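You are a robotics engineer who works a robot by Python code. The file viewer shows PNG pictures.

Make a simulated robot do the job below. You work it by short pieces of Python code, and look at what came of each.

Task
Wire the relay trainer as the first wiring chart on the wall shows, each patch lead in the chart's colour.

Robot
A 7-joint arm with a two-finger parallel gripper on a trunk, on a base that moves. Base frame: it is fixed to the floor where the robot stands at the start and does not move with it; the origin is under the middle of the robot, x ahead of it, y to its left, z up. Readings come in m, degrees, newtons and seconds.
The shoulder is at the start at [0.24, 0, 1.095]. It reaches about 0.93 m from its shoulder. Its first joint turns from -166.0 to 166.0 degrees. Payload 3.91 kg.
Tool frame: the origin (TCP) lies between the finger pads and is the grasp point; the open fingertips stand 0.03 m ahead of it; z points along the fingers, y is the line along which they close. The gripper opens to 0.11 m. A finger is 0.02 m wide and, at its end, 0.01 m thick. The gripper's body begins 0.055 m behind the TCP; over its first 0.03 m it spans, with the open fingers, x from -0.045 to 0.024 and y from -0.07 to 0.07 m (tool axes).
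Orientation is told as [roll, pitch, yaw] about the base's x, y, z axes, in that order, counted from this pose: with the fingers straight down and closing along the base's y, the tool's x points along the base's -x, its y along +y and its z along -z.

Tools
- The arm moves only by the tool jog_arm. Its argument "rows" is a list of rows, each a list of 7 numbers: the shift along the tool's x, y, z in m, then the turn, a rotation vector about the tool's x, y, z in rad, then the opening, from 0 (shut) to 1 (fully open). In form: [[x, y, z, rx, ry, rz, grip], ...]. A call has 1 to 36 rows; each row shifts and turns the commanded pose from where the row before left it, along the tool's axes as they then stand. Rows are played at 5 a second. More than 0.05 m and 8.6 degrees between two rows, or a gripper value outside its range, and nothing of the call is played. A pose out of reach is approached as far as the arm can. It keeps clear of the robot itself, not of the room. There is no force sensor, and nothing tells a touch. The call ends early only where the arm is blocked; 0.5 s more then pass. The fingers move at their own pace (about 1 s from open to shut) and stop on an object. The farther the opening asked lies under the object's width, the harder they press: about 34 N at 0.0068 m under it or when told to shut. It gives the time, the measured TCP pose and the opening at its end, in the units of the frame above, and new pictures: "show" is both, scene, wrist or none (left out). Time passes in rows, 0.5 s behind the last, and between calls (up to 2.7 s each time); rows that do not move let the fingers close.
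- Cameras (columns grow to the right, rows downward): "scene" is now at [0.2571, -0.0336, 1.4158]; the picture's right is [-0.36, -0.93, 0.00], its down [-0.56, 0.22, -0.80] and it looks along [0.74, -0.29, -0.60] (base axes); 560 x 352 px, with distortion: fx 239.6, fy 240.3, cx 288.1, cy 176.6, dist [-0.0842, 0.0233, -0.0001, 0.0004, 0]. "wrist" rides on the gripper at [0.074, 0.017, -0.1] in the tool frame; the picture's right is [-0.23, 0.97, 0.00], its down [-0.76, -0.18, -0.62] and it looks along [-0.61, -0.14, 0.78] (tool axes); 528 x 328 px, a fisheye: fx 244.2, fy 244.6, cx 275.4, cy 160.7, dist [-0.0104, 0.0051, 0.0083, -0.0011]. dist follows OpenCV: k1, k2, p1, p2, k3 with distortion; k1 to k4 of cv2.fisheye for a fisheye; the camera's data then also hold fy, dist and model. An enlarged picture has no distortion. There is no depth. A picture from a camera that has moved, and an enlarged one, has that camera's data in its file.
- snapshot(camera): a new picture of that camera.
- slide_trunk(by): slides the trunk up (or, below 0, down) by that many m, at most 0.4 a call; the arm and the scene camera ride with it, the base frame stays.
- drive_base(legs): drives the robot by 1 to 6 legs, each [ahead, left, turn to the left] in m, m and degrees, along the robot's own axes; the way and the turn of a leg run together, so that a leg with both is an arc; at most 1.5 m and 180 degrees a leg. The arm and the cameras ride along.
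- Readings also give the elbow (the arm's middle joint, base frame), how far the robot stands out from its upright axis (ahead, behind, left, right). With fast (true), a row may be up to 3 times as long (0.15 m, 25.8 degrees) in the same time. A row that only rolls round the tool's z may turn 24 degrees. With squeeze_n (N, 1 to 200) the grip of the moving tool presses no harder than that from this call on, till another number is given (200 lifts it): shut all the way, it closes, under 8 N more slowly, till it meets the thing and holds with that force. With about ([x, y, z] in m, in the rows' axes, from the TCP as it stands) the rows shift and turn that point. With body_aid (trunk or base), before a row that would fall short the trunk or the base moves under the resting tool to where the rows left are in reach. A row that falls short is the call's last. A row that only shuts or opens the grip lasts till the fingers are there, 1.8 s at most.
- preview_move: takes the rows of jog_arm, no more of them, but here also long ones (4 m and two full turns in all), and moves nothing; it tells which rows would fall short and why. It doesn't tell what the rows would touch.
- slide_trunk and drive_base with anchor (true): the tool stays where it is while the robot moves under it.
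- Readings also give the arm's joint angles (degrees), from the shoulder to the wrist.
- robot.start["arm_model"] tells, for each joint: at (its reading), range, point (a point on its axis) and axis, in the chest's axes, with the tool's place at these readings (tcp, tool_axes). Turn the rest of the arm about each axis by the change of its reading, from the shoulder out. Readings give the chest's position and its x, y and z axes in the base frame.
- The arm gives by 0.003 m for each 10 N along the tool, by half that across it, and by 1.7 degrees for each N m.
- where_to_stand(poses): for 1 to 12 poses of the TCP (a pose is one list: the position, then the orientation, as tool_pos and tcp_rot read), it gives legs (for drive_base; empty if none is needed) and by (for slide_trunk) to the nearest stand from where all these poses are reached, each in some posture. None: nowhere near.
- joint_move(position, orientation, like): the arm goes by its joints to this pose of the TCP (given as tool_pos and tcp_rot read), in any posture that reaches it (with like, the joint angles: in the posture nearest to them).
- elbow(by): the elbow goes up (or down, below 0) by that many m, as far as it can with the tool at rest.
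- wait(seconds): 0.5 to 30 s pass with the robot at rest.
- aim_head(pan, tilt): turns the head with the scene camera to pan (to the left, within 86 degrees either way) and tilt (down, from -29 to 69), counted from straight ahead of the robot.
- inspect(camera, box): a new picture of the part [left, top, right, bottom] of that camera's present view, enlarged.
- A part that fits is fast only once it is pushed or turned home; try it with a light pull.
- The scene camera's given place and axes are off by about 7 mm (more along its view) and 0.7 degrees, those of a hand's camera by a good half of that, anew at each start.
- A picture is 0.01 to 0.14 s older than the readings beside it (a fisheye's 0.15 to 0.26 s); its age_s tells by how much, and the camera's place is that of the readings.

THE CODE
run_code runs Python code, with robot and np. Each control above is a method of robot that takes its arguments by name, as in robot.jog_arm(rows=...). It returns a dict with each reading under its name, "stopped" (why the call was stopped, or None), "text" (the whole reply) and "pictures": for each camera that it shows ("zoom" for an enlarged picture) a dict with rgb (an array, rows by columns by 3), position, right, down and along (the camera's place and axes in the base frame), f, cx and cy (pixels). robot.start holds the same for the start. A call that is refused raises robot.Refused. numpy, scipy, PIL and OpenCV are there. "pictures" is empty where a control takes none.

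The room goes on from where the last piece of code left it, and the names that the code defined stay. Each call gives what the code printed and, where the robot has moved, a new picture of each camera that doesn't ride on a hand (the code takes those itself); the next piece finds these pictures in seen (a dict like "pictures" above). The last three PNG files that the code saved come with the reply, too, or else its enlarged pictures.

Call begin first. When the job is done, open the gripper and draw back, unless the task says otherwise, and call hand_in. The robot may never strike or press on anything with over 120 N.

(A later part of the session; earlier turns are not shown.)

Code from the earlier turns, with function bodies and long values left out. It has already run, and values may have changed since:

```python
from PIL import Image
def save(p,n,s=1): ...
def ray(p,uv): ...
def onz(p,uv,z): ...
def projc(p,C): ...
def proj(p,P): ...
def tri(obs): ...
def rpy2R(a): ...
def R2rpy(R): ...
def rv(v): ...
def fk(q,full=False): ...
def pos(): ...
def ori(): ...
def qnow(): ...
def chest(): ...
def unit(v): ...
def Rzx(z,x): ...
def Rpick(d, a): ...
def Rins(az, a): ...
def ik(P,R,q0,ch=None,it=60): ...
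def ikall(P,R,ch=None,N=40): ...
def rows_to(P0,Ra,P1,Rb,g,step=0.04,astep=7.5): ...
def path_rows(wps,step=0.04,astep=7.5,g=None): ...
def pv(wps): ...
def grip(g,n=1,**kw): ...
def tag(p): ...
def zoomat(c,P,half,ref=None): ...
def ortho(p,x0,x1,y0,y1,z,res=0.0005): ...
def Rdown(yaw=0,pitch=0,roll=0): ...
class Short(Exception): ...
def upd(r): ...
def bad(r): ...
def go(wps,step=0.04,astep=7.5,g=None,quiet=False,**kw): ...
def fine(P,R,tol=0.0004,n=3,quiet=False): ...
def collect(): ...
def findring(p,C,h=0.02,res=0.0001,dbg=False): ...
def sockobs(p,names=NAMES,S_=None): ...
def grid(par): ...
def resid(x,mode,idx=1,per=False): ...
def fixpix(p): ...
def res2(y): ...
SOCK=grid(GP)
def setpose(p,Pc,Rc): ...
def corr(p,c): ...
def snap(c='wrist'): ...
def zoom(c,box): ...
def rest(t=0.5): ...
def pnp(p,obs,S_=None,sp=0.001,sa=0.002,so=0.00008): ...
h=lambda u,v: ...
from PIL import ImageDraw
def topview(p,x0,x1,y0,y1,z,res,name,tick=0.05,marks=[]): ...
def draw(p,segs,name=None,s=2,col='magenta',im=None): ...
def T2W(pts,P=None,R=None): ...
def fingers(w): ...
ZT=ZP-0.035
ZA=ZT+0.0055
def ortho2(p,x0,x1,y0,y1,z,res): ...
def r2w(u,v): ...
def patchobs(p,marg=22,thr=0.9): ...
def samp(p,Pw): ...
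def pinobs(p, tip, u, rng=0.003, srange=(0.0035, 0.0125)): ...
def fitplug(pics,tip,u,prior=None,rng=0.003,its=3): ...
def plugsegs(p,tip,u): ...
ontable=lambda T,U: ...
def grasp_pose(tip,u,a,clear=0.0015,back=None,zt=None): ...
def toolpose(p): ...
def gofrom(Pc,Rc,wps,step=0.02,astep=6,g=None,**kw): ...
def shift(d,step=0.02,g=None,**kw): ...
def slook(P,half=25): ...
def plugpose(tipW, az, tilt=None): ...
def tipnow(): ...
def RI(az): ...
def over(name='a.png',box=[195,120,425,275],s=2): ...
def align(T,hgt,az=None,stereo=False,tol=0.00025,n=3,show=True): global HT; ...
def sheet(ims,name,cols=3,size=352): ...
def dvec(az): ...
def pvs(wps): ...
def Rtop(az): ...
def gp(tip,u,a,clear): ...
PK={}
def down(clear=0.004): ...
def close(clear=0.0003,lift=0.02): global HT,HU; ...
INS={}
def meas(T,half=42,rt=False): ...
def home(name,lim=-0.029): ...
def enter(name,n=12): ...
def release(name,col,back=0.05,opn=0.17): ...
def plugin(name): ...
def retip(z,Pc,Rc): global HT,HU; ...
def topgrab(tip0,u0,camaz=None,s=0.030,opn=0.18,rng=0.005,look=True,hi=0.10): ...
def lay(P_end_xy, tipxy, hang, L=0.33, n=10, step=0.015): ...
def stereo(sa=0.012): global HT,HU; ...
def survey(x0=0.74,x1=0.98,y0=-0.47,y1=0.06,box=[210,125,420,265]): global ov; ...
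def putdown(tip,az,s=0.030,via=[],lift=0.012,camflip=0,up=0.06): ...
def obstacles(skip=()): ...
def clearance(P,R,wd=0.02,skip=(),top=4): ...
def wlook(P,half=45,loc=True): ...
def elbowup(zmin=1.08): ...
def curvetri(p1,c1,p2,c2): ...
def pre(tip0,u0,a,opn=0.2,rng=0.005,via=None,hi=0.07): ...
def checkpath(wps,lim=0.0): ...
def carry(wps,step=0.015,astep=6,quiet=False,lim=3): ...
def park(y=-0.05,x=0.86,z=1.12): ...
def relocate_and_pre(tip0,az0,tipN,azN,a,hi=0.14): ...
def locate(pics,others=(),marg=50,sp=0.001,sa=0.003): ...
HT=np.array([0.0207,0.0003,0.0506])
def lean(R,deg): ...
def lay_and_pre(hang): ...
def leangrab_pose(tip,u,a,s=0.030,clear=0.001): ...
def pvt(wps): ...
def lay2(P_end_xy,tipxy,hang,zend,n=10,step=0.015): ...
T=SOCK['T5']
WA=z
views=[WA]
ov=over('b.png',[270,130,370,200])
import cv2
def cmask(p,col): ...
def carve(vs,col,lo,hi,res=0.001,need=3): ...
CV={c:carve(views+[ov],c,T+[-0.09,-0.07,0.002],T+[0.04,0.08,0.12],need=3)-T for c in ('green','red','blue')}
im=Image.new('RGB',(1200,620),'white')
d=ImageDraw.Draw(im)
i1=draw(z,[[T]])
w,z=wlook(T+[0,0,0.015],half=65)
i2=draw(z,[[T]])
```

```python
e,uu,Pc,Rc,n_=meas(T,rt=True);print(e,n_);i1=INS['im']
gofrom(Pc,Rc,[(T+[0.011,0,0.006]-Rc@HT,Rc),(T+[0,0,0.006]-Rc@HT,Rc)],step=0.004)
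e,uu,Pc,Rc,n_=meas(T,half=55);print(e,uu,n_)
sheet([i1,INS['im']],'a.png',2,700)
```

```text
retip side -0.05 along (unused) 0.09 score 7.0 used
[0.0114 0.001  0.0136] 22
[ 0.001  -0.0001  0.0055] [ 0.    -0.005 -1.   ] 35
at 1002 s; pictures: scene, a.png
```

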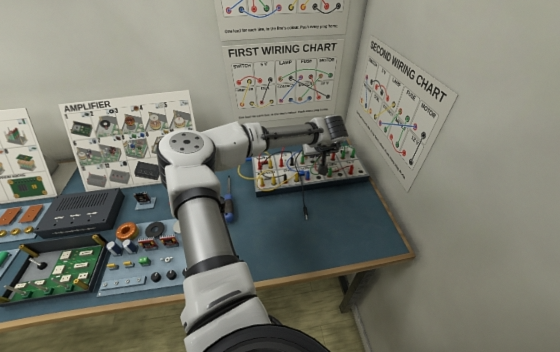

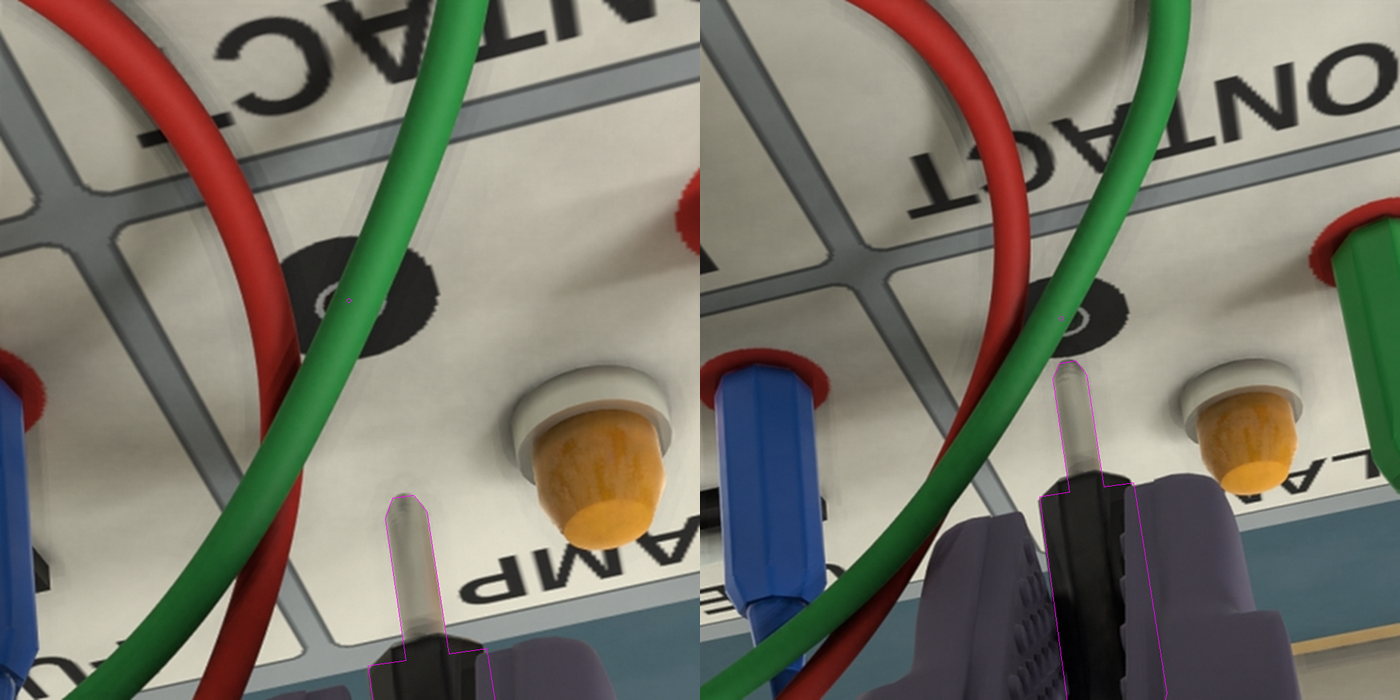

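```python
ok=enter('T5');print(ok);sheet(INS['ims'][-3:],'a.png',3,450)
```

```text
retip side -0.05 along (unused) 0.44 score 5.1 used
  enter [ 0.99 -0.06  5.5 ] cmd 5.5 tilt [-0.  -0.3] patches 32
  enter [0.22 0.02 2.43] cmd 3.0 tilt [-0.  -0.2] patches 34
  enter [ 0.29 -0.04  0.38] cmd 0.5 tilt [-0.  -0.3] patches 32
  enter [ 0.31 -0.04 -2.31] cmd -2.0 tilt [-0.  -0.2] patches 32
  enter [ 0.04  0.18 -3.91] cmd -4.5 tilt [ 0.2 -0.3] patches 32
True
at 1007 s; pictures: scene, a.png
```

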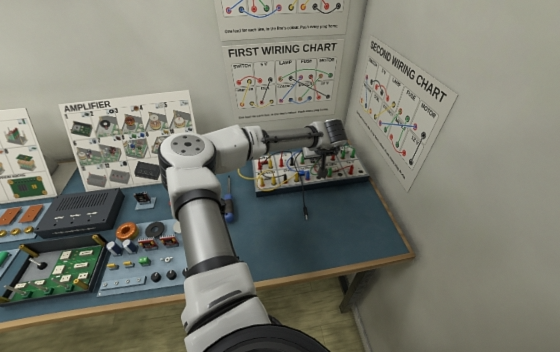

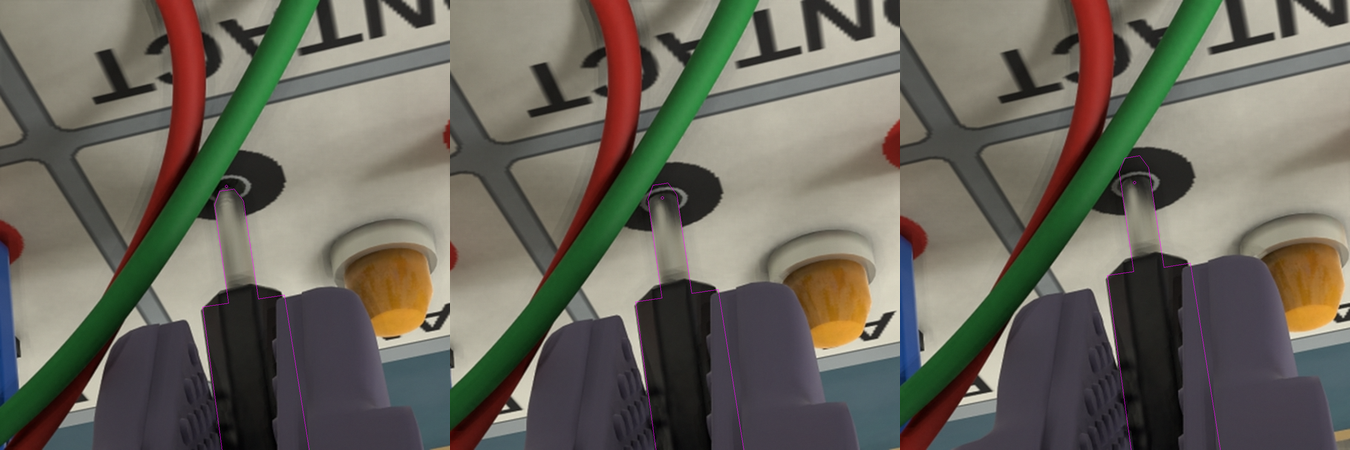

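```python
ok=home('T5');print(ok);sheet(INS['ims2'][-3:],'a.png',3,450);save(INS['w'],'b.png',2)
```

```text
push [  0.08   0.14 -10.55] cmd -12.0 tilt [ 0.5 -0.3] patches 25
  push [  0.13   0.05 -17.31] cmd -22.5 tilt [0.5 0.1] patches 11
  push [  0.16   0.02 -17.34] cmd -24.5 tilt [0.8 0.1] patches 11
True
at 1012 s; pictures: scene, a.png, b.png
```

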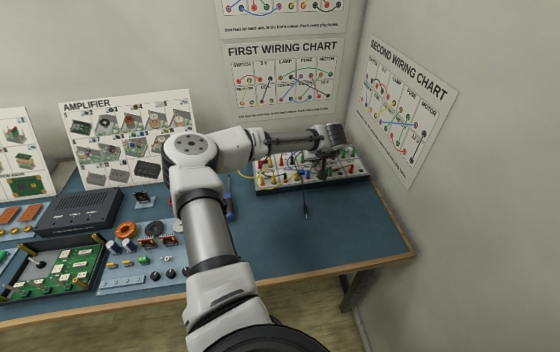

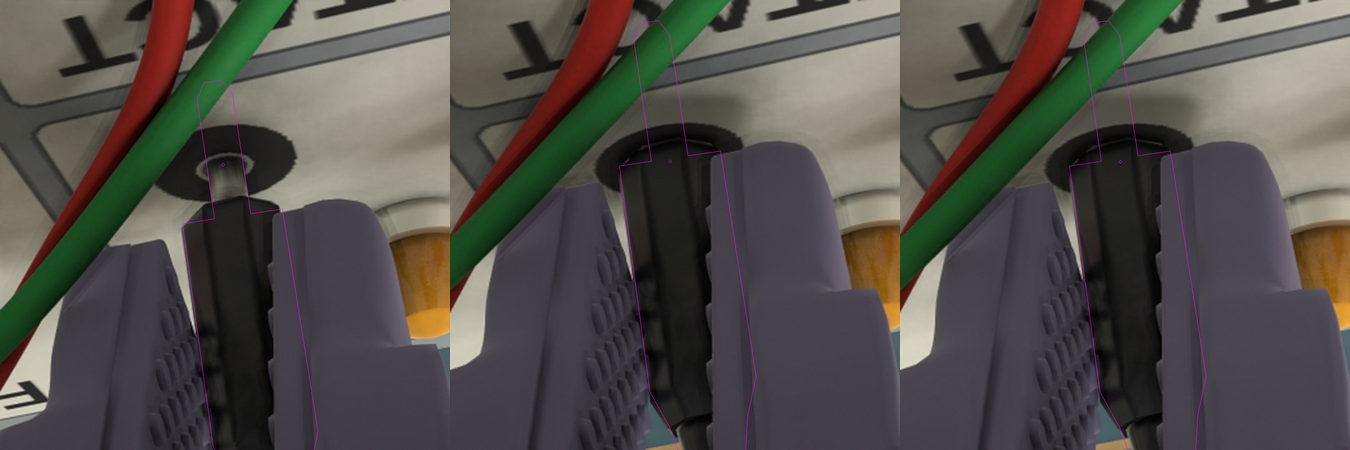

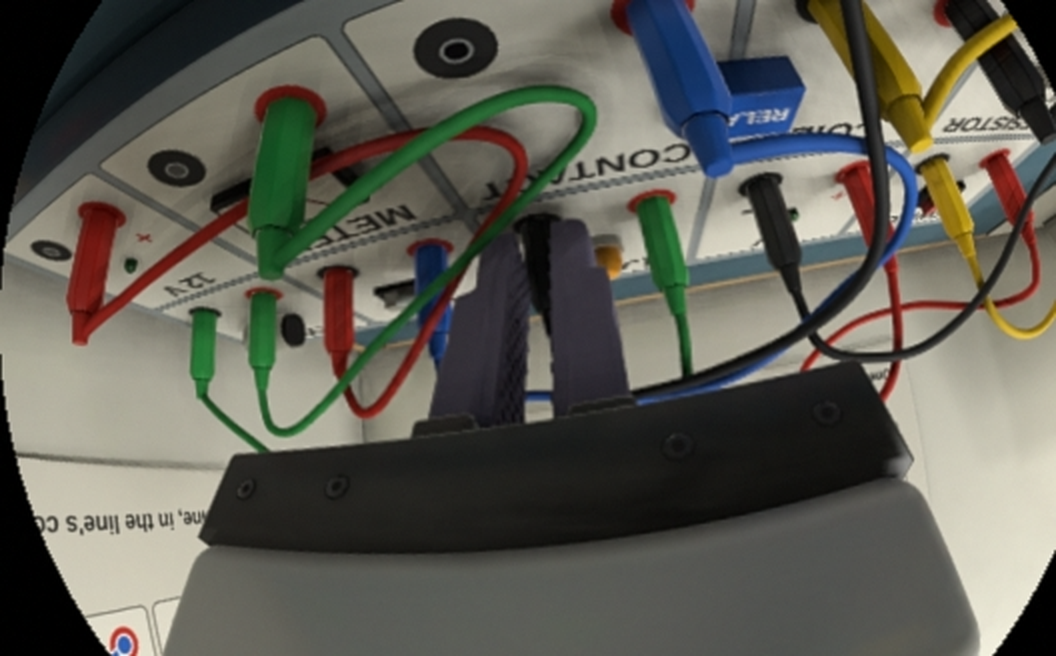

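```python
release('T5','black',back=0.06);INS['after'].resize((600,600)).save('a.png');park();survey()
```

```text
grip 0.0184
at 1019 s; pictures: scene, a.png, b.png, c.png
```

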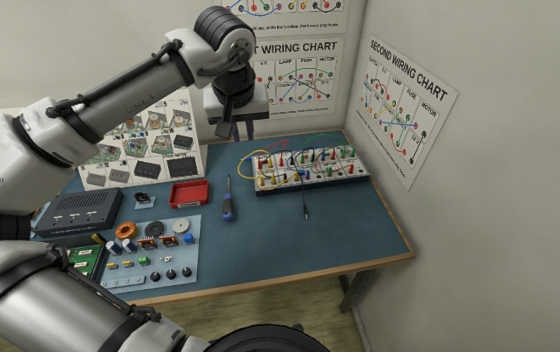

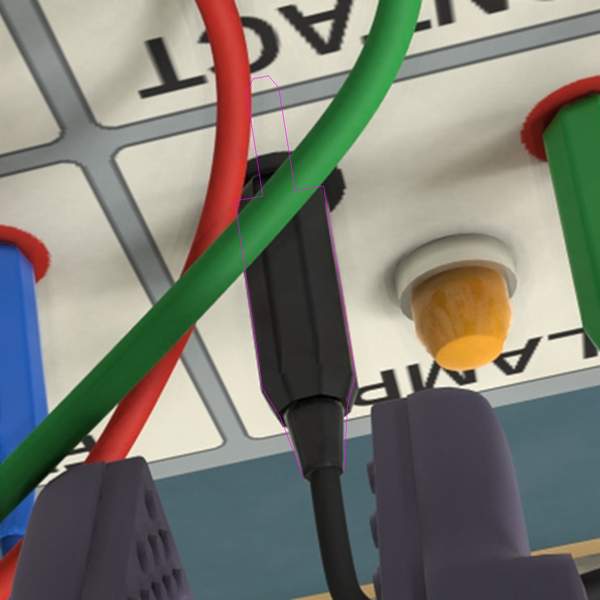

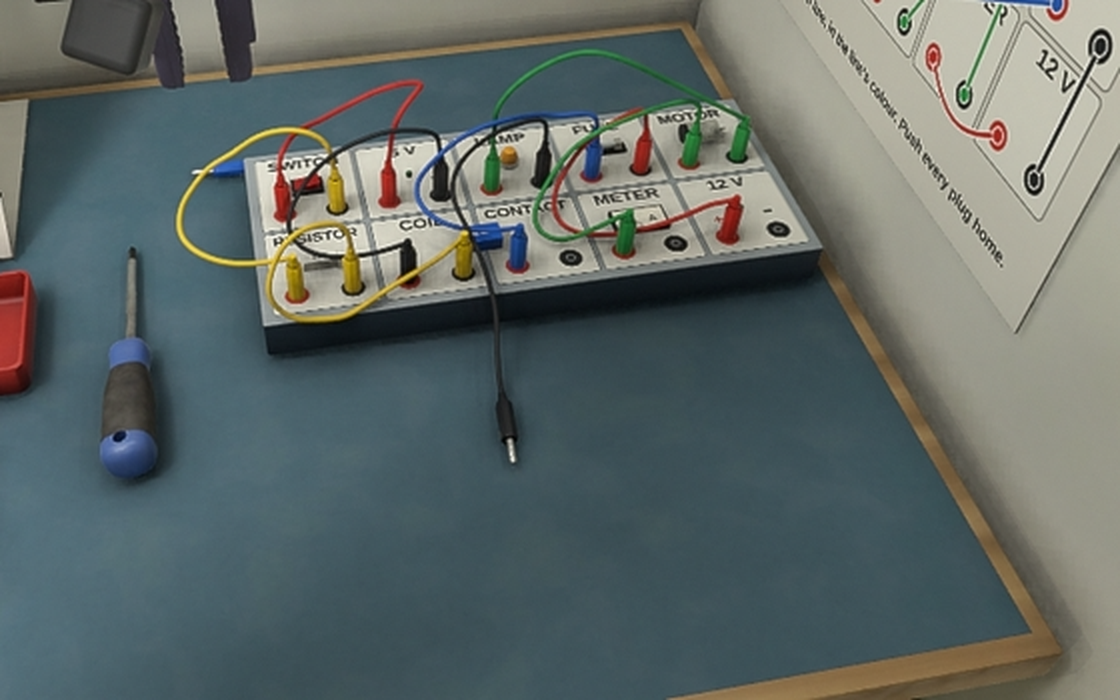

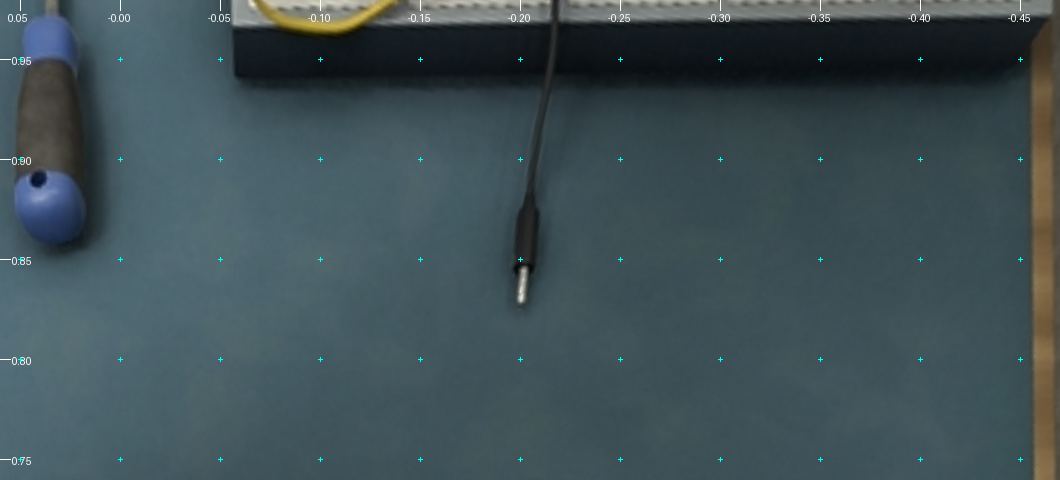

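```python
tip0=np.array([0.828,-0.2005,ZA])
Pg=tip0-dvec(175.5)*0.03;Pg[2]=ZT+0.031
print(clearance(Pg,Rtop(-4.5)),pvs([([0.86,-0.15,1.05],Rtop(90)),(Pg+[0,0,0.14],Rtop(-4.5)),(Pg,None)]))
go([([0.86,-0.15,1.05],Rtop(90))],quiet=True)
ok=topgrab(tip0,dvec(175.5),camaz=0,hi=0.14);print(ok);PK['im'].resize((600,600)).save('a.png')
if ok:
    shift([0,0,0.02],0.008)
    go([([0.845,-0.215,ZT+0.031+0.115],None),([0.838,-0.30,ZT+0.031+0.115],Rtop(30))],step=0.012);rest(1)
    ov=over('b.png',[240,125,400,240]);save(snap('wrist') if False else wlook(SOCK['B4'],60)[0],'c.png',2)
```

```text
[(46.0, 'B4', 'cam'), (48.0, 'B3', 'cam'), (68.8, 'B6', 'cam'), (69.1, 'B2', 'cam')] ok
at [ 0.8588 -0.201   0.8679] err mm [ 0.9  1.9 -0.7] deg [-0.1  0.1  0.3] w 0.0198 q [-37  84  90 110 -84 -92 112] elb [0.72 0.13 1.07]
plug [ 0.8271 -0.2     0.8081] 175.5 score 6.7
grip 0.014
grip 0.0095
True
at [ 0.8364 -0.3008  0.9493] err mm [-1.6 -0.8  0.7] deg [ 0.2  0.2 -0.3] w 0.0095 q [-22  92  82 105 -94 -97  68] elb [0.76 0.05 1.11]
Traceback (most recent call last):
  File "code139", line 9, in <module>
    ov=over('b.png',[240,125,400,240]);save(snap('wrist') if False else wlook(SOCK['B4'],60)[0],'c.png',2)
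                                                                        ~~~~~^^^^^^^^^^^^^^^
  File "code67", line 17, in wlook
    rest();w=snap();z=zoomat('wrist',P,half,w);ex=[];n=0
                      ~~~~~~^^^^^^^^^^^^^^^^^^
  File "code10", line 7, in zoomat
    return zoom(c,b)
  File "code17", line 25, in zoom
    def zoom(c,box): return corr(tag(robot.inspect(camera=c,box=[int(round(b)) for b in box])['pictures']['zoom']),c)
                                     ~~~~~~~~~~~~~^^^^^^^^^^^^^^^^^^^^^^^^^^^^^^^^^^^^^^^^^^^
Refused: -17 is not a number from 0 to 328
at 1037 s; pictures: scene, a.png, b.png
```

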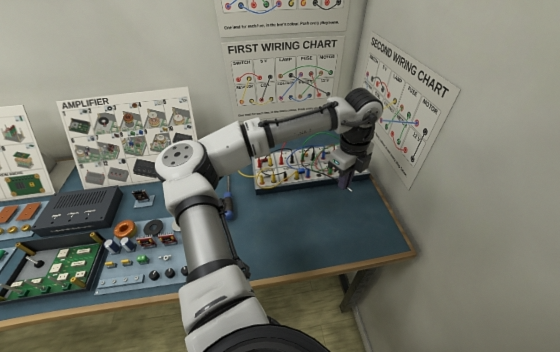

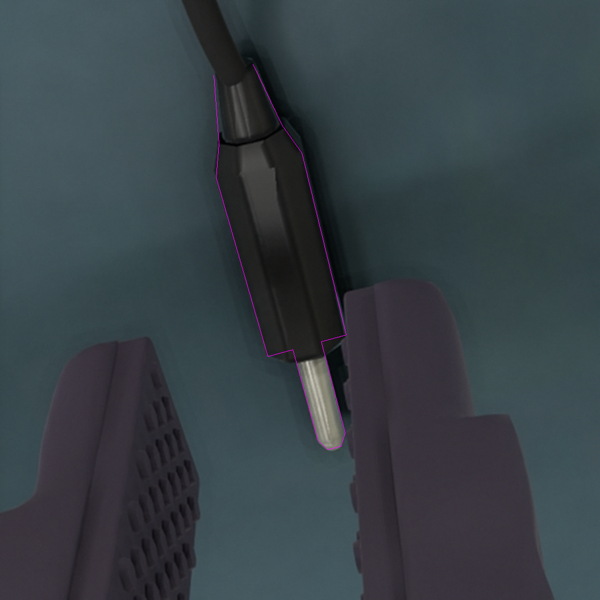

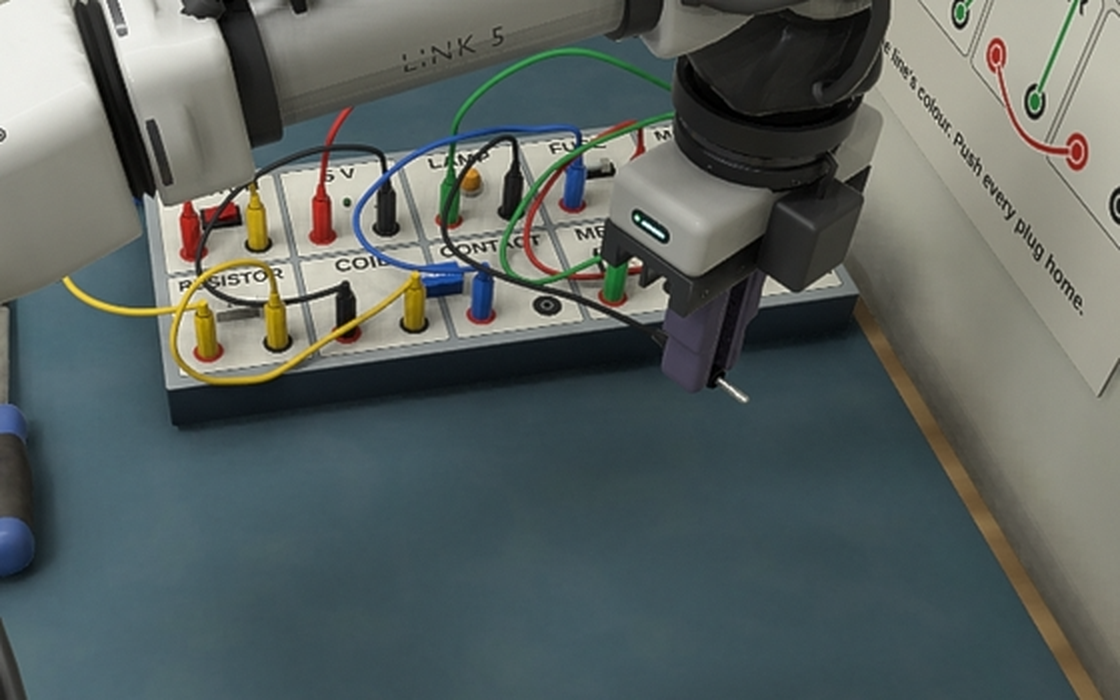

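```python
tipN=np.array([0.865,-0.39,ZA]);PN=tipN-dvec(270)*0.03
go([([0.855,-0.365,ZT+0.031+0.115],Rtop(70)),([0.865,-0.365,ZT+0.031+0.06],Rtop(88))],step=0.012);rest(1)
ov=over('a.png',[240,125,400,240])
go([(np.r_[PN[:2],ZT+0.0318+0.012],Rtop(90),0.01)]);shift([0,0,ZT+0.0318-pos()[2]],0.004)
grip(0.17,2);shift([0,0,0.06],0.015)
w,z=wlook(np.array([0.865,-0.37,ZA]),50)
tipR,uR,rs,ob=fitplug([z],tipN,dvec(270),ontable,rng=0.008);print(tipR,uR,ob[0]['sc'])
draw(z,plugsegs(z,tipR,uR),'c.png',s=1);ov=over('b.png',[240,125,400,240])
```

```text
at [ 0.8668 -0.3644  0.8907] err mm [ 1.8  0.6 -2.9] deg [-0.1 -0.1  0.3] w 0.0095 q [-12  89  89  93 -89 -91  12] elb [ 0.77 -0.02  1.09]
at [ 0.8656 -0.3601  0.8471] err mm [ 0.6 -0.1  0.7] deg [0.  0.  0.1] w 0.0095 q [-13  85  92  93 -85 -88  10] elb [ 0.77 -0.01  1.07]
grip 0.0188
[ 0.8523 -0.3834  0.8081] [-0.4354 -0.9002 -0.    ] 5.8084726
at 1046 s; pictures: scene, a.png, c.png, b.png
```

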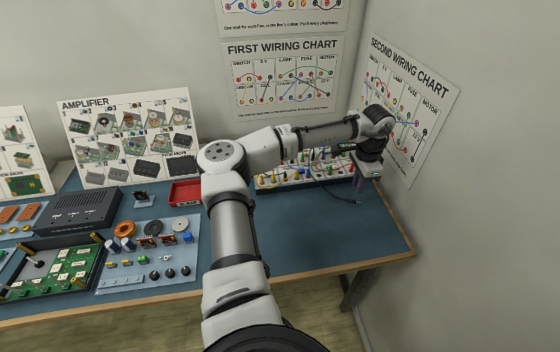

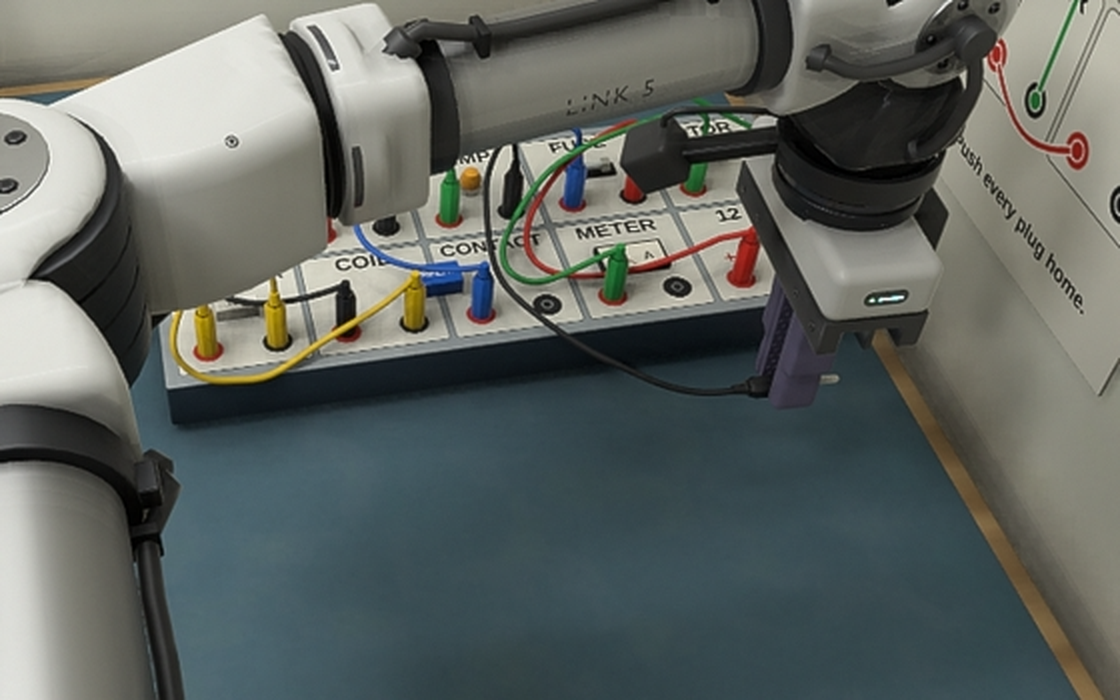

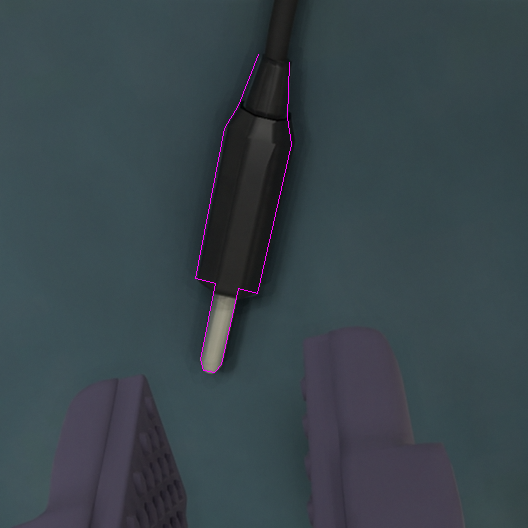

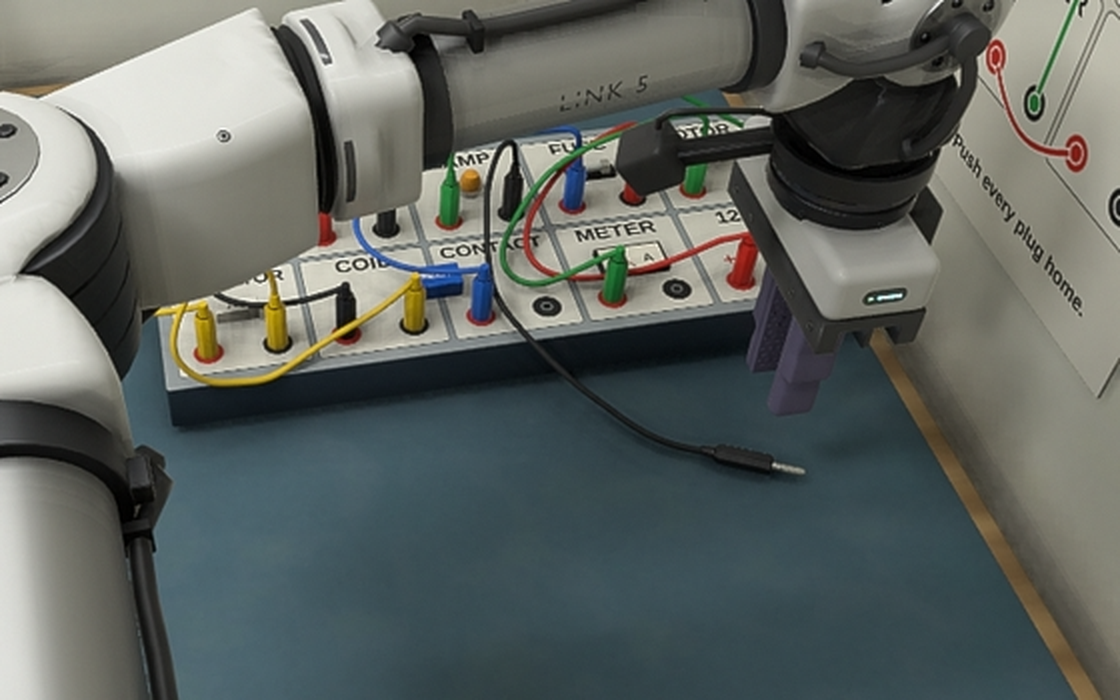

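```python
for a in (35,40,45,50):
    Pg,Rg=gp(tipR,uR,a,0);print(a,clearance(Pg,Rg))
    ht,hu=Rg.T@(tipR-Pg),Rg.T@uR
    for az in (155,160,165,170,174):
        R_=Rins(az,a);print('     B9',az,clearance(SOCK['B9']-[0,0,0.017]-R_@ht,R_,top=3))
```

```text
35 [(-5.1, 'B4', 'flange'), (-3.5, 'B3', 'wrist'), (-1.3, 'trainer', 'body'), (4.1, 'B6', 'body')]
     B9 155 [(1.6, 'B8', 'fA2'), (4.2, 'trainer', 'fingerA'), (16.9, 'wall', 'body')]
     B9 160 [(3.1, 'B8', 'fA2'), (4.2, 'trainer', 'fingerB'), (12.9, 'wall', 'body')]
     B9 165 [(4.2, 'trainer', 'fingerA'), (4.5, 'B8', 'fA2'), (9.3, 'wall', 'body')]
     B9 170 [(4.2, 'trainer', 'fingerA'), (5.4, 'wall', 'body'), (6.0, 'B8', 'fA2')]
     B9 174 [(3.2, 'wall', 'body'), (4.4, 'trainer', 'fingerA'), (7.1, 'B8', 'fA2')]
40 [(4.1, 'B6', 'body'), (4.6, 'trainer', 'body'), (7.5, 'B4', 'flange'), (11.8, 'B3', 'wrist')]
     B9 155 [(1.6, 'B8', 'fA2'), (4.2, 'trainer', 'fingerA'), (19.7, 'wall', 'body')]
     B9 160 [(3.1, 'B8', 'fA2'), (4.2, 'trainer', 'fingerA'), (15.3, 'wall', 'body')]
     B9 165 [(4.2, 'trainer', 'fingerA'), (4.6, 'B8', 'fA2'), (10.3, 'wall', 'body')]
     B9 170 [(4.2, 'trainer', 'fingerA'), (6.2, 'B8', 'fA2'), (7.0, 'wall', 'body')]
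     B9 174 [(3.4, 'wall', 'body'), (4.2, 'trainer', 'fingerB'), (7.6, 'B8', 'fA2')]
45 [(4.1, 'B6', 'body'), (10.3, 'trainer', 'box'), (16.1, 'B4', 'box'), (25.5, 'meter', 'body')]
     B9 155 [(1.6, 'B8', 'fA2'), (4.2, 'trainer', 'fingerB'), (22.7, 'wall', 'body')]
     B9 160 [(3.1, 'B8', 'fA2'), (4.1, 'trainer', 'fingerA'), (17.1, 'wall', 'body')]
     B9 165 [(4.2, 'trainer', 'fingerA'), (4.6, 'B8', 'fA2'), (12.7, 'wall', 'body')]
     B9 170 [(4.2, 'trainer', 'fingerB'), (6.4, 'B8', 'fA2'), (7.8, 'wall', 'body')]
     B9 174 [(4.1, 'trainer', 'fingerA'), (4.2, 'wall', 'body'), (7.9, 'B8', 'fA2')]
50 [(5.0, 'B6', 'body'), (15.6, 'trainer', 'box'), (27.8, 'B4', 'box'), (29.4, 'meter', 'body')]
     B9 155 [(1.6, 'B8', 'fA2'), (4.2, 'trainer', 'fingerA'), (25.3, 'wall', 'body')]
     B9 160 [(3.1, 'B8', 'fA2'), (4.1, 'trainer', 'fingerB'), (20.0, 'wall', 'body')]
     B9 165 [(4.1, 'trainer', 'fingerB'), (4.7, 'B8', 'fA2'), (14.4, 'wall', 'body')]
     B9 170 [(4.1, 'trainer', 'fingerB'), (6.6, 'B8', 'fA2'), (9.0, 'wall', 'body')]
     B9 174 [(4.2, 'trainer', 'fingerA'), (5.3, 'wall', 'body'), (8.2, 'B8', 'fA2')]
at 1046 s; pictures: none, as the robot has not moved
```

```python
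for rear in ([0.865,-0.33],[0.86,-0.31],[0.855,-0.30],[0.85,-0.28],[0.865,-0.345]):
    for azN in (235,245,255,265):
        tN=np.r_[np.array(rear)+dvec(azN)[:2]*0.055,ZA]
        print(rear,azN,'d',np.linalg.norm(np.array(rear)-SOCK['T5'][:2]).round(3),[clearance(*gp(tN,dvec(azN),a,0),top=1)[0] for a in (38,44)])
print('now rear',tipR-uR*0.055,np.linalg.norm((tipR-uR*0.055-SOCK['T5'])[:2]))
```

```text
[0.865, -0.33] 235 d 0.192 [(1.9, 'trainer', 'body'), (5.9, 'B6', 'body')]
[0.865, -0.33] 245 d 0.192 [(2.0, 'trainer', 'body'), (10.0, 'trainer', 'body')]
[0.865, -0.33] 255 d 0.192 [(4.9, 'B3', 'wrist'), (11.6, 'trainer', 'body')]
[0.865, -0.33] 265 d 0.192 [(13.2, 'trainer', 'body'), (16.4, 'trainer', 'body')]
[0.86, -0.31] 235 d 0.192 [(-0.5, 'B4', 'flange'), (10.5, 'trainer', 'body')]
[0.86, -0.31] 245 d 0.192 [(5.4, 'trainer', 'body'), (11.7, 'trainer', 'body')]
[0.86, -0.31] 255 d 0.192 [(10.3, 'trainer', 'body'), (14.7, 'trainer', 'body')]
[0.86, -0.31] 265 d 0.192 [(17.8, 'trainer', 'body'), (20.4, 'trainer', 'body')]
[0.855, -0.3] 235 d 0.195 [(7.0, 'trainer', 'body'), (13.2, 'trainer', 'body')]
[0.855, -0.3] 245 d 0.195 [(9.7, 'trainer', 'body'), (14.8, 'trainer', 'body')]
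[0.855, -0.3] 255 d 0.195 [(11.0, 'B2', 'wrist'), (18.6, 'trainer', 'body')]
[0.855, -0.3] 265 d 0.195 [(22.7, 'trainer', 'body'), (24.9, 'trainer', 'body')]
[0.85, -0.28] 235 d 0.198 [(6.9, 'B2', 'wrist'), (16.5, 'B4', 'body')]
[0.85, -0.28] 245 d 0.198 [(4.6, 'B2', 'wrist'), (18.6, 'trainer', 'body')]
[0.85, -0.28] 255 d 0.198 [(19.4, 'trainer', 'body'), (22.8, 'trainer', 'body')]
[0.85, -0.28] 265 d 0.198 [(27.4, 'trainer', 'body'), (29.3, 'trainer', 'body')]
[0.865, -0.345] 235 d 0.197 [(-2.1, 'B6', 'body'), (3.1, 'B6', 'body')]
[0.865, -0.345] 245 d 0.197 [(2.4, 'trainer', 'body'), (9.9, 'trainer', 'body')]
[0.865, -0.345] 255 d 0.197 [(6.1, 'trainer', 'body'), (11.7, 'trainer', 'body')]
[0.865, -0.345] 265 d 0.197 [(13.3, 'trainer', 'body'), (16.6, 'trainer', 'body')]
now rear [ 0.8762 -0.3339  0.8081] 0.18270541617802313
at 1046 s; pictures: none, as the robot has not moved
```

```python
ok=topgrab(tipR,uR,camaz=70,hi=0.07);print(ok)
if ok:
    tipN=np.r_[np.array([0.853,-0.305])+dvec(257)[:2]*0.055,ZA]
    putdown(tipN,257,camflip=180,lift=0.008)
    w,z=wlook(tipN-dvec(257)*0.02,50)
    tipR,uR,rs,ob=fitplug([z],tipN,dvec(250),ontable,rng=0.008);print(tipR,np.degrees(np.arctan2(uR[1],uR[0]))%360,ob[0]['sc'])
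    draw(z,plugsegs(z,tipR,uR),'c.png',s=1);ov=over('b.png',[240,125,400,240])
    for a in (38,42,46): print(a,clearance(*gp(tipR,uR,a,0)))
```

```text
at [ 0.8639 -0.3566  0.8673] err mm [-1.4 -0.2 -1.3] deg [-0.   0.1 -0. ] w 0.0199 q [-14  87  90  94 -87 -90  35] elb [ 0.77 -0.01  1.08]
plug [ 0.8522 -0.3834  0.8081] -116.4 score 6.5
grip 0.0139
grip 0.0096
True
at [ 0.8495 -0.3287  0.8365] err mm [2.1 0.7 2.1] deg [ 0.1 -0.1 -0.6] w 0.0096 q [-18  85  94 100 -84 -87  22] elb [0.76 0.02 1.06]
grip 0.0187
[ 0.8367 -0.3569  0.8081] 246.02113663785684 5.998532
38 [(6.6, 'trainer', 'body'), (11.9, 'B3', 'wrist'), (12.5, 'B4', 'body'), (14.9, 'B2', 'wrist')]
42 [(10.1, 'trainer', 'body'), (17.8, 'B4', 'body'), (18.3, 'B3', 'wrist'), (28.1, 'B2', 'wrist')]
46 [(14.7, 'trainer', 'body'), (24.7, 'B4', 'body'), (29.0, 'B3', 'wrist'), (32.9, 'B6', 'body')]
at 1057 s; pictures: scene, c.png, b.png
```

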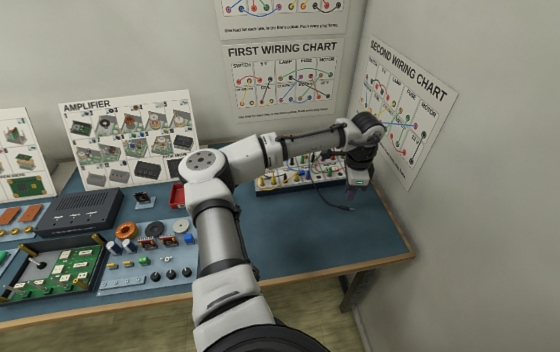

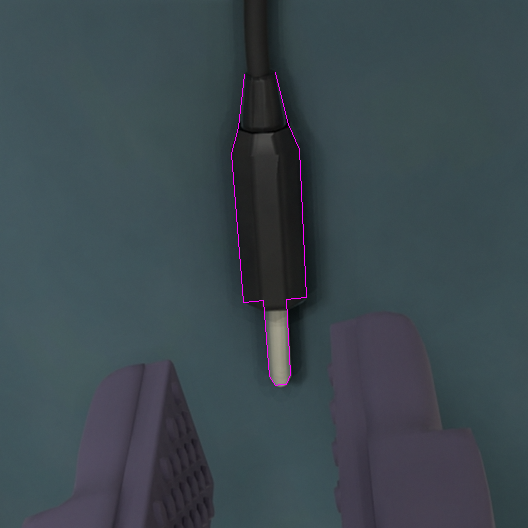

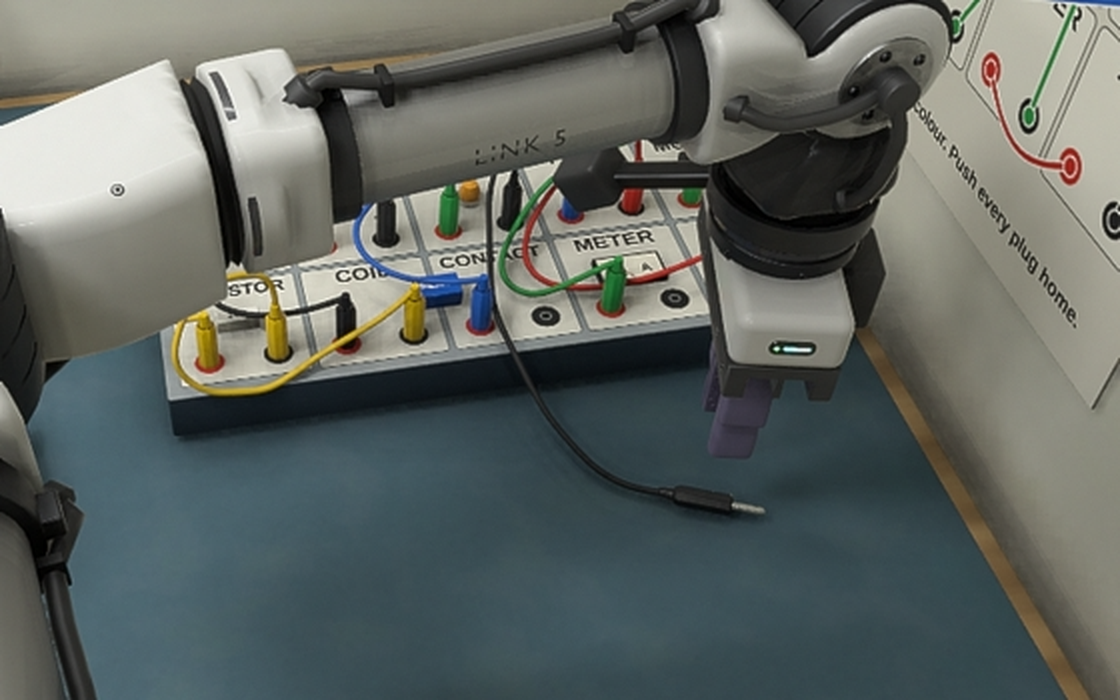

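```python
Pg,Rg=gp(tipR,uR,44,0)
print(pvs([([0.85,-0.3,0.98],Rtop(120)),([0.85,-0.3,0.98],Rtop(200)),([0.85,-0.31,0.96],Rpick(dvec(243),58)),(Pg+[0,0,0.07],Rg),(Pg,Rg)]))
go([([0.85,-0.3,0.98],Rtop(120)),([0.85,-0.3,0.98],Rtop(200))],quiet=True)
pre(tipR,uR,44,opn=0.19,via=[([0.85,-0.31,0.96],Rpick(dvec(243),58))]);down()
sheet([PK['im'],PK['im2']],'a.png',2,600);save(PK['w'],'b.png',2)
```

```text
ok
elbow [0.73 0.11 1.12] q [ -33   89   88  101 -115  -72 -127]
elbow [0.72 0.12 1.06] q [ -36   81   93   97 -120  -62 -117]
at [ 0.8555 -0.3108  0.8564] err mm [-1.6  0.4 -2.2] deg [0.1 0.1 0.1] w 0.0207 q [ -36   77   96   96 -117  -61 -115] elb [0.71 0.12 1.04]
plug [ 0.8367 -0.357   0.8081] az -114.0 score 6.7
plug moved mm [-0.1 -0.2  0. ] az -114.0 score 6.7 corner mm cam 5.5 tcp 4.1 in tool [ 0.0138 -0.0021  0.0549] [0.6913 0.0004 0.7225]
at 1069 s; pictures: scene, a.png, b.png
```

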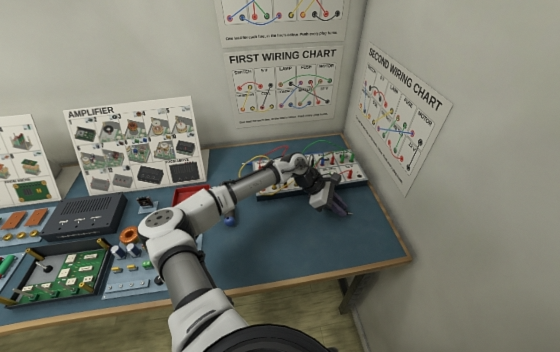

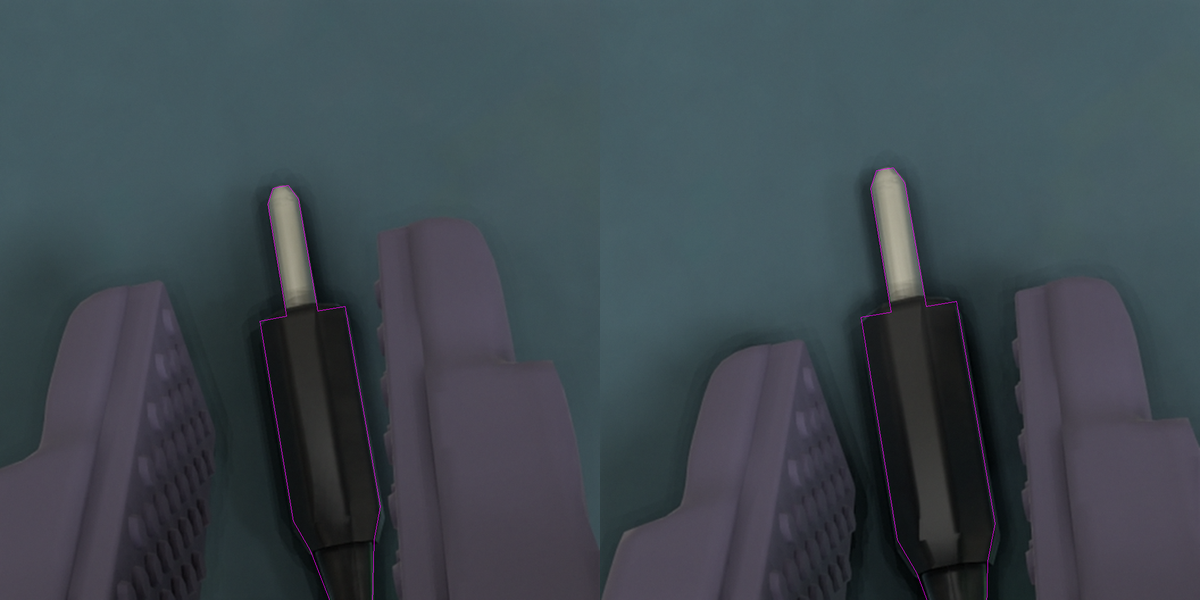

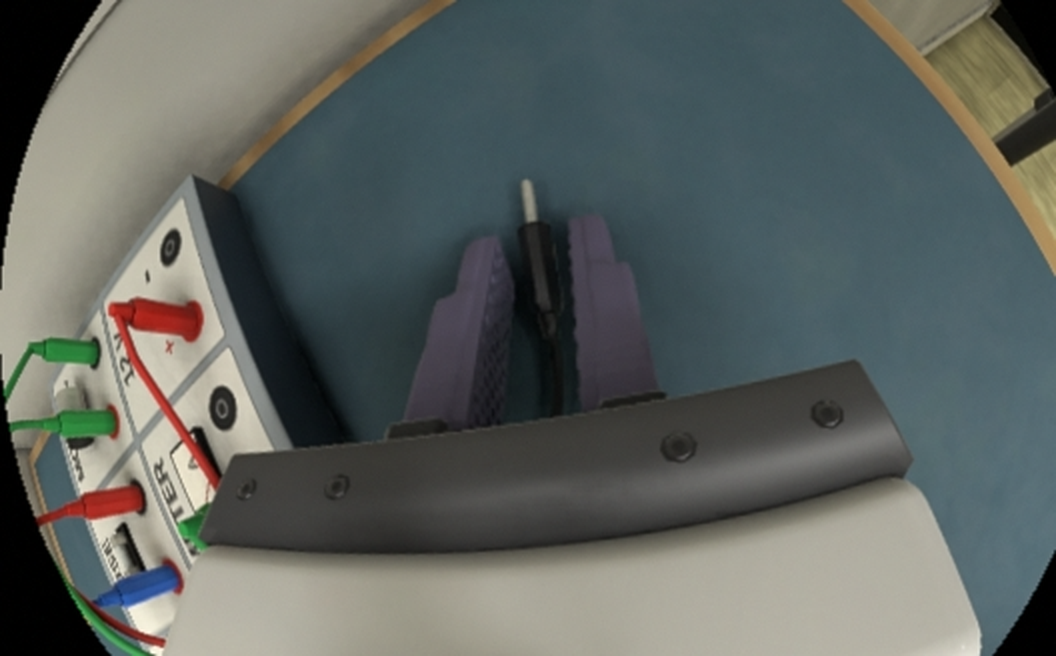

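```python
close(lift=0.035);stereo()
sheet([PK['im3'],PK['im4'],PK['im5']],'c.png',3,400)
T=SOCK['B9']
for az in (160,164,168,172): print(az,clearance(*plugpose(T-[0,0,0.017],az)))
carry([([0.86,-0.36,0.89],None),([0.90,-0.35,0.915],RI(166)),([0.975,-0.405,0.915],None)],step=0.015)
w,z=wlook(SOCK['B8']+[0,0.0,0.03],half=75);draw(z,[[T]]).resize((700,700)).save('a.png');save(w,'b.png',2)
```

```text
grip 0.0136
grip 0.0094
held (bench) [0.0194 0.0001 0.0509] [0.6936 0.0009 0.7203] angle 43.9
held (stereo) [0.0196 0.0002 0.0503] [0.6933 0.0009 0.7206] max res 0.6 scores [5.0, 4.1] patches 42 used
160 [(3.2, 'B8', 'fA2'), (3.9, 'trainer', 'fingerA'), (16.3, 'wall', 'body'), (46.2, 'meter', 'fA2')]
164 [(3.9, 'trainer', 'fingerA'), (4.3, 'B8', 'fA2'), (12.7, 'wall', 'body'), (47.9, 'meter', 'fA2')]
168 [(3.9, 'trainer', 'fingerA'), (5.3, 'B8', 'fA2'), (8.7, 'wall', 'body'), (49.5, 'meter', 'fA2')]
172 [(4.0, 'trainer', 'fingerB'), (5.6, 'wall', 'body'), (6.5, 'B8', 'fA2'), (51.1, 'meter', 'fA2')]
path clearance (28.7, 'wall', 'body', array([ 0.975, -0.405,  0.915]))
tip [ 0.9736 -0.4061  0.9147] w 0.0094 q [-12 103 102 102 -56 -68 -88] elb [ 0.76 -0.02  1.19]
at 1081 s; pictures: scene, c.png, a.png, b.png
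```

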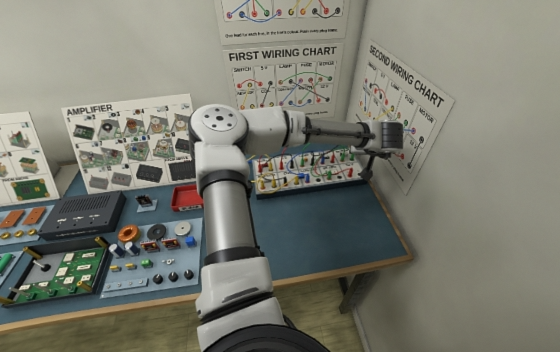

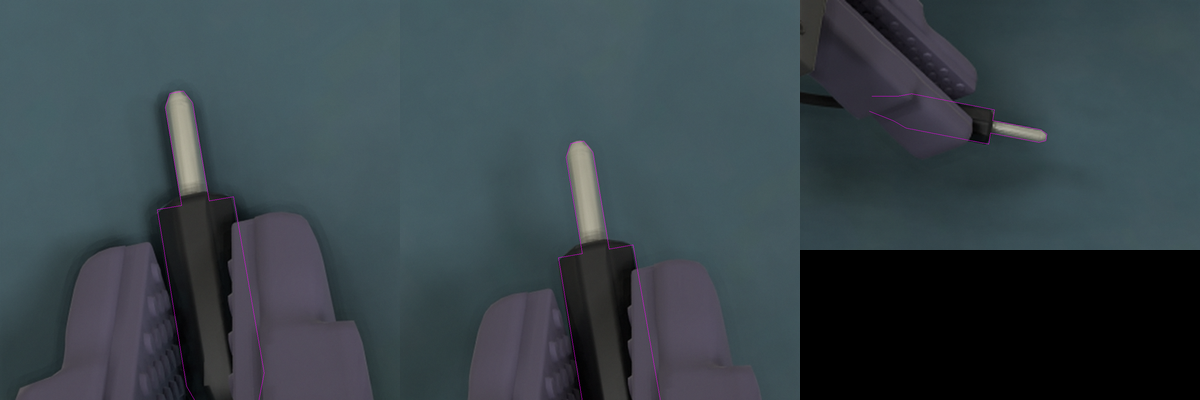

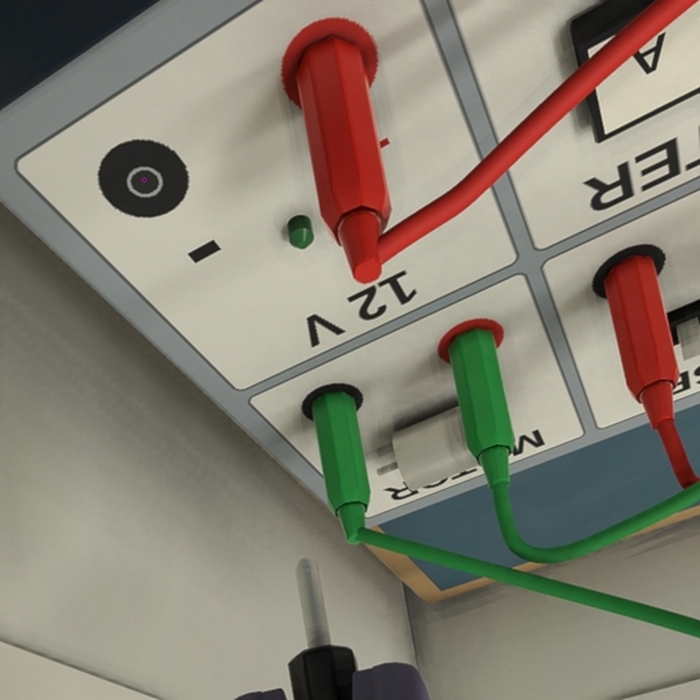

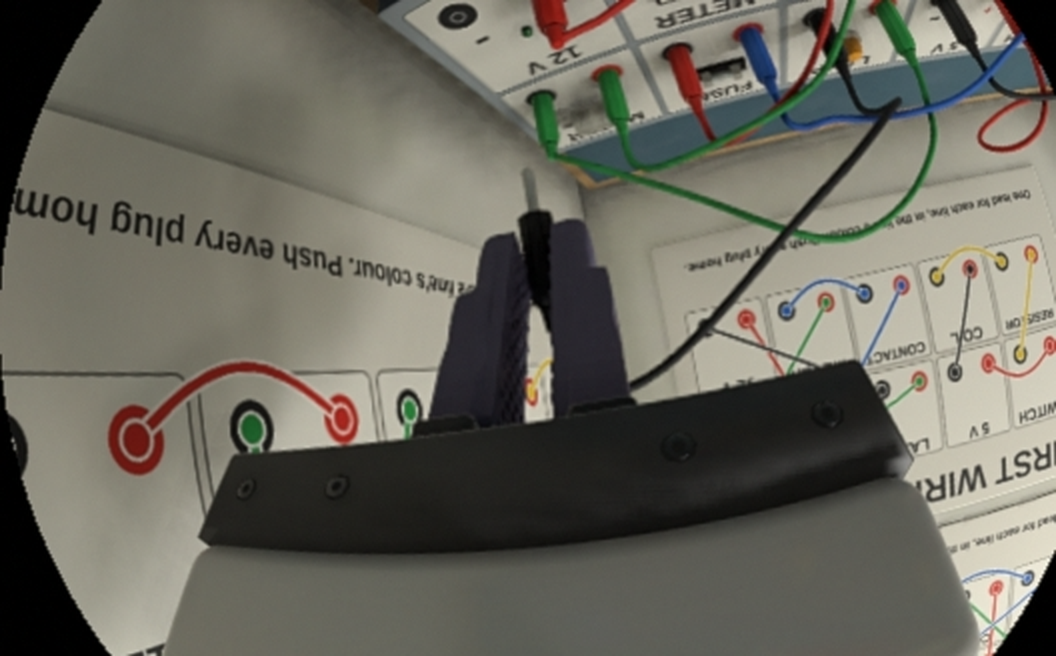

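```python
carry([(T+[0.003,0.001,0.055],RI(165),0.01),(T+[0,0,0.018],None,0.008)])
e,uu,Pc,Rc,n_=meas(T,half=55);print(e,uu,n_)
INS['im'].resize((800,800)).save('a.png');save(INS['w'],'b.png',2)
```

```text
path clearance (11.8, 'wall', 'body', array([ 0.971, -0.423,  0.874]))
tip [ 0.9701 -0.4237  0.8562] w 0.0094 q [ -9  97 105  99 -48 -67 -90] elb [ 0.77 -0.04  1.15]
[ 0.0014 -0.0001  0.0185] [-0.0033 -0.0035 -1.    ] 37
at 1083 s; pictures: scene, a.png, b.png
```

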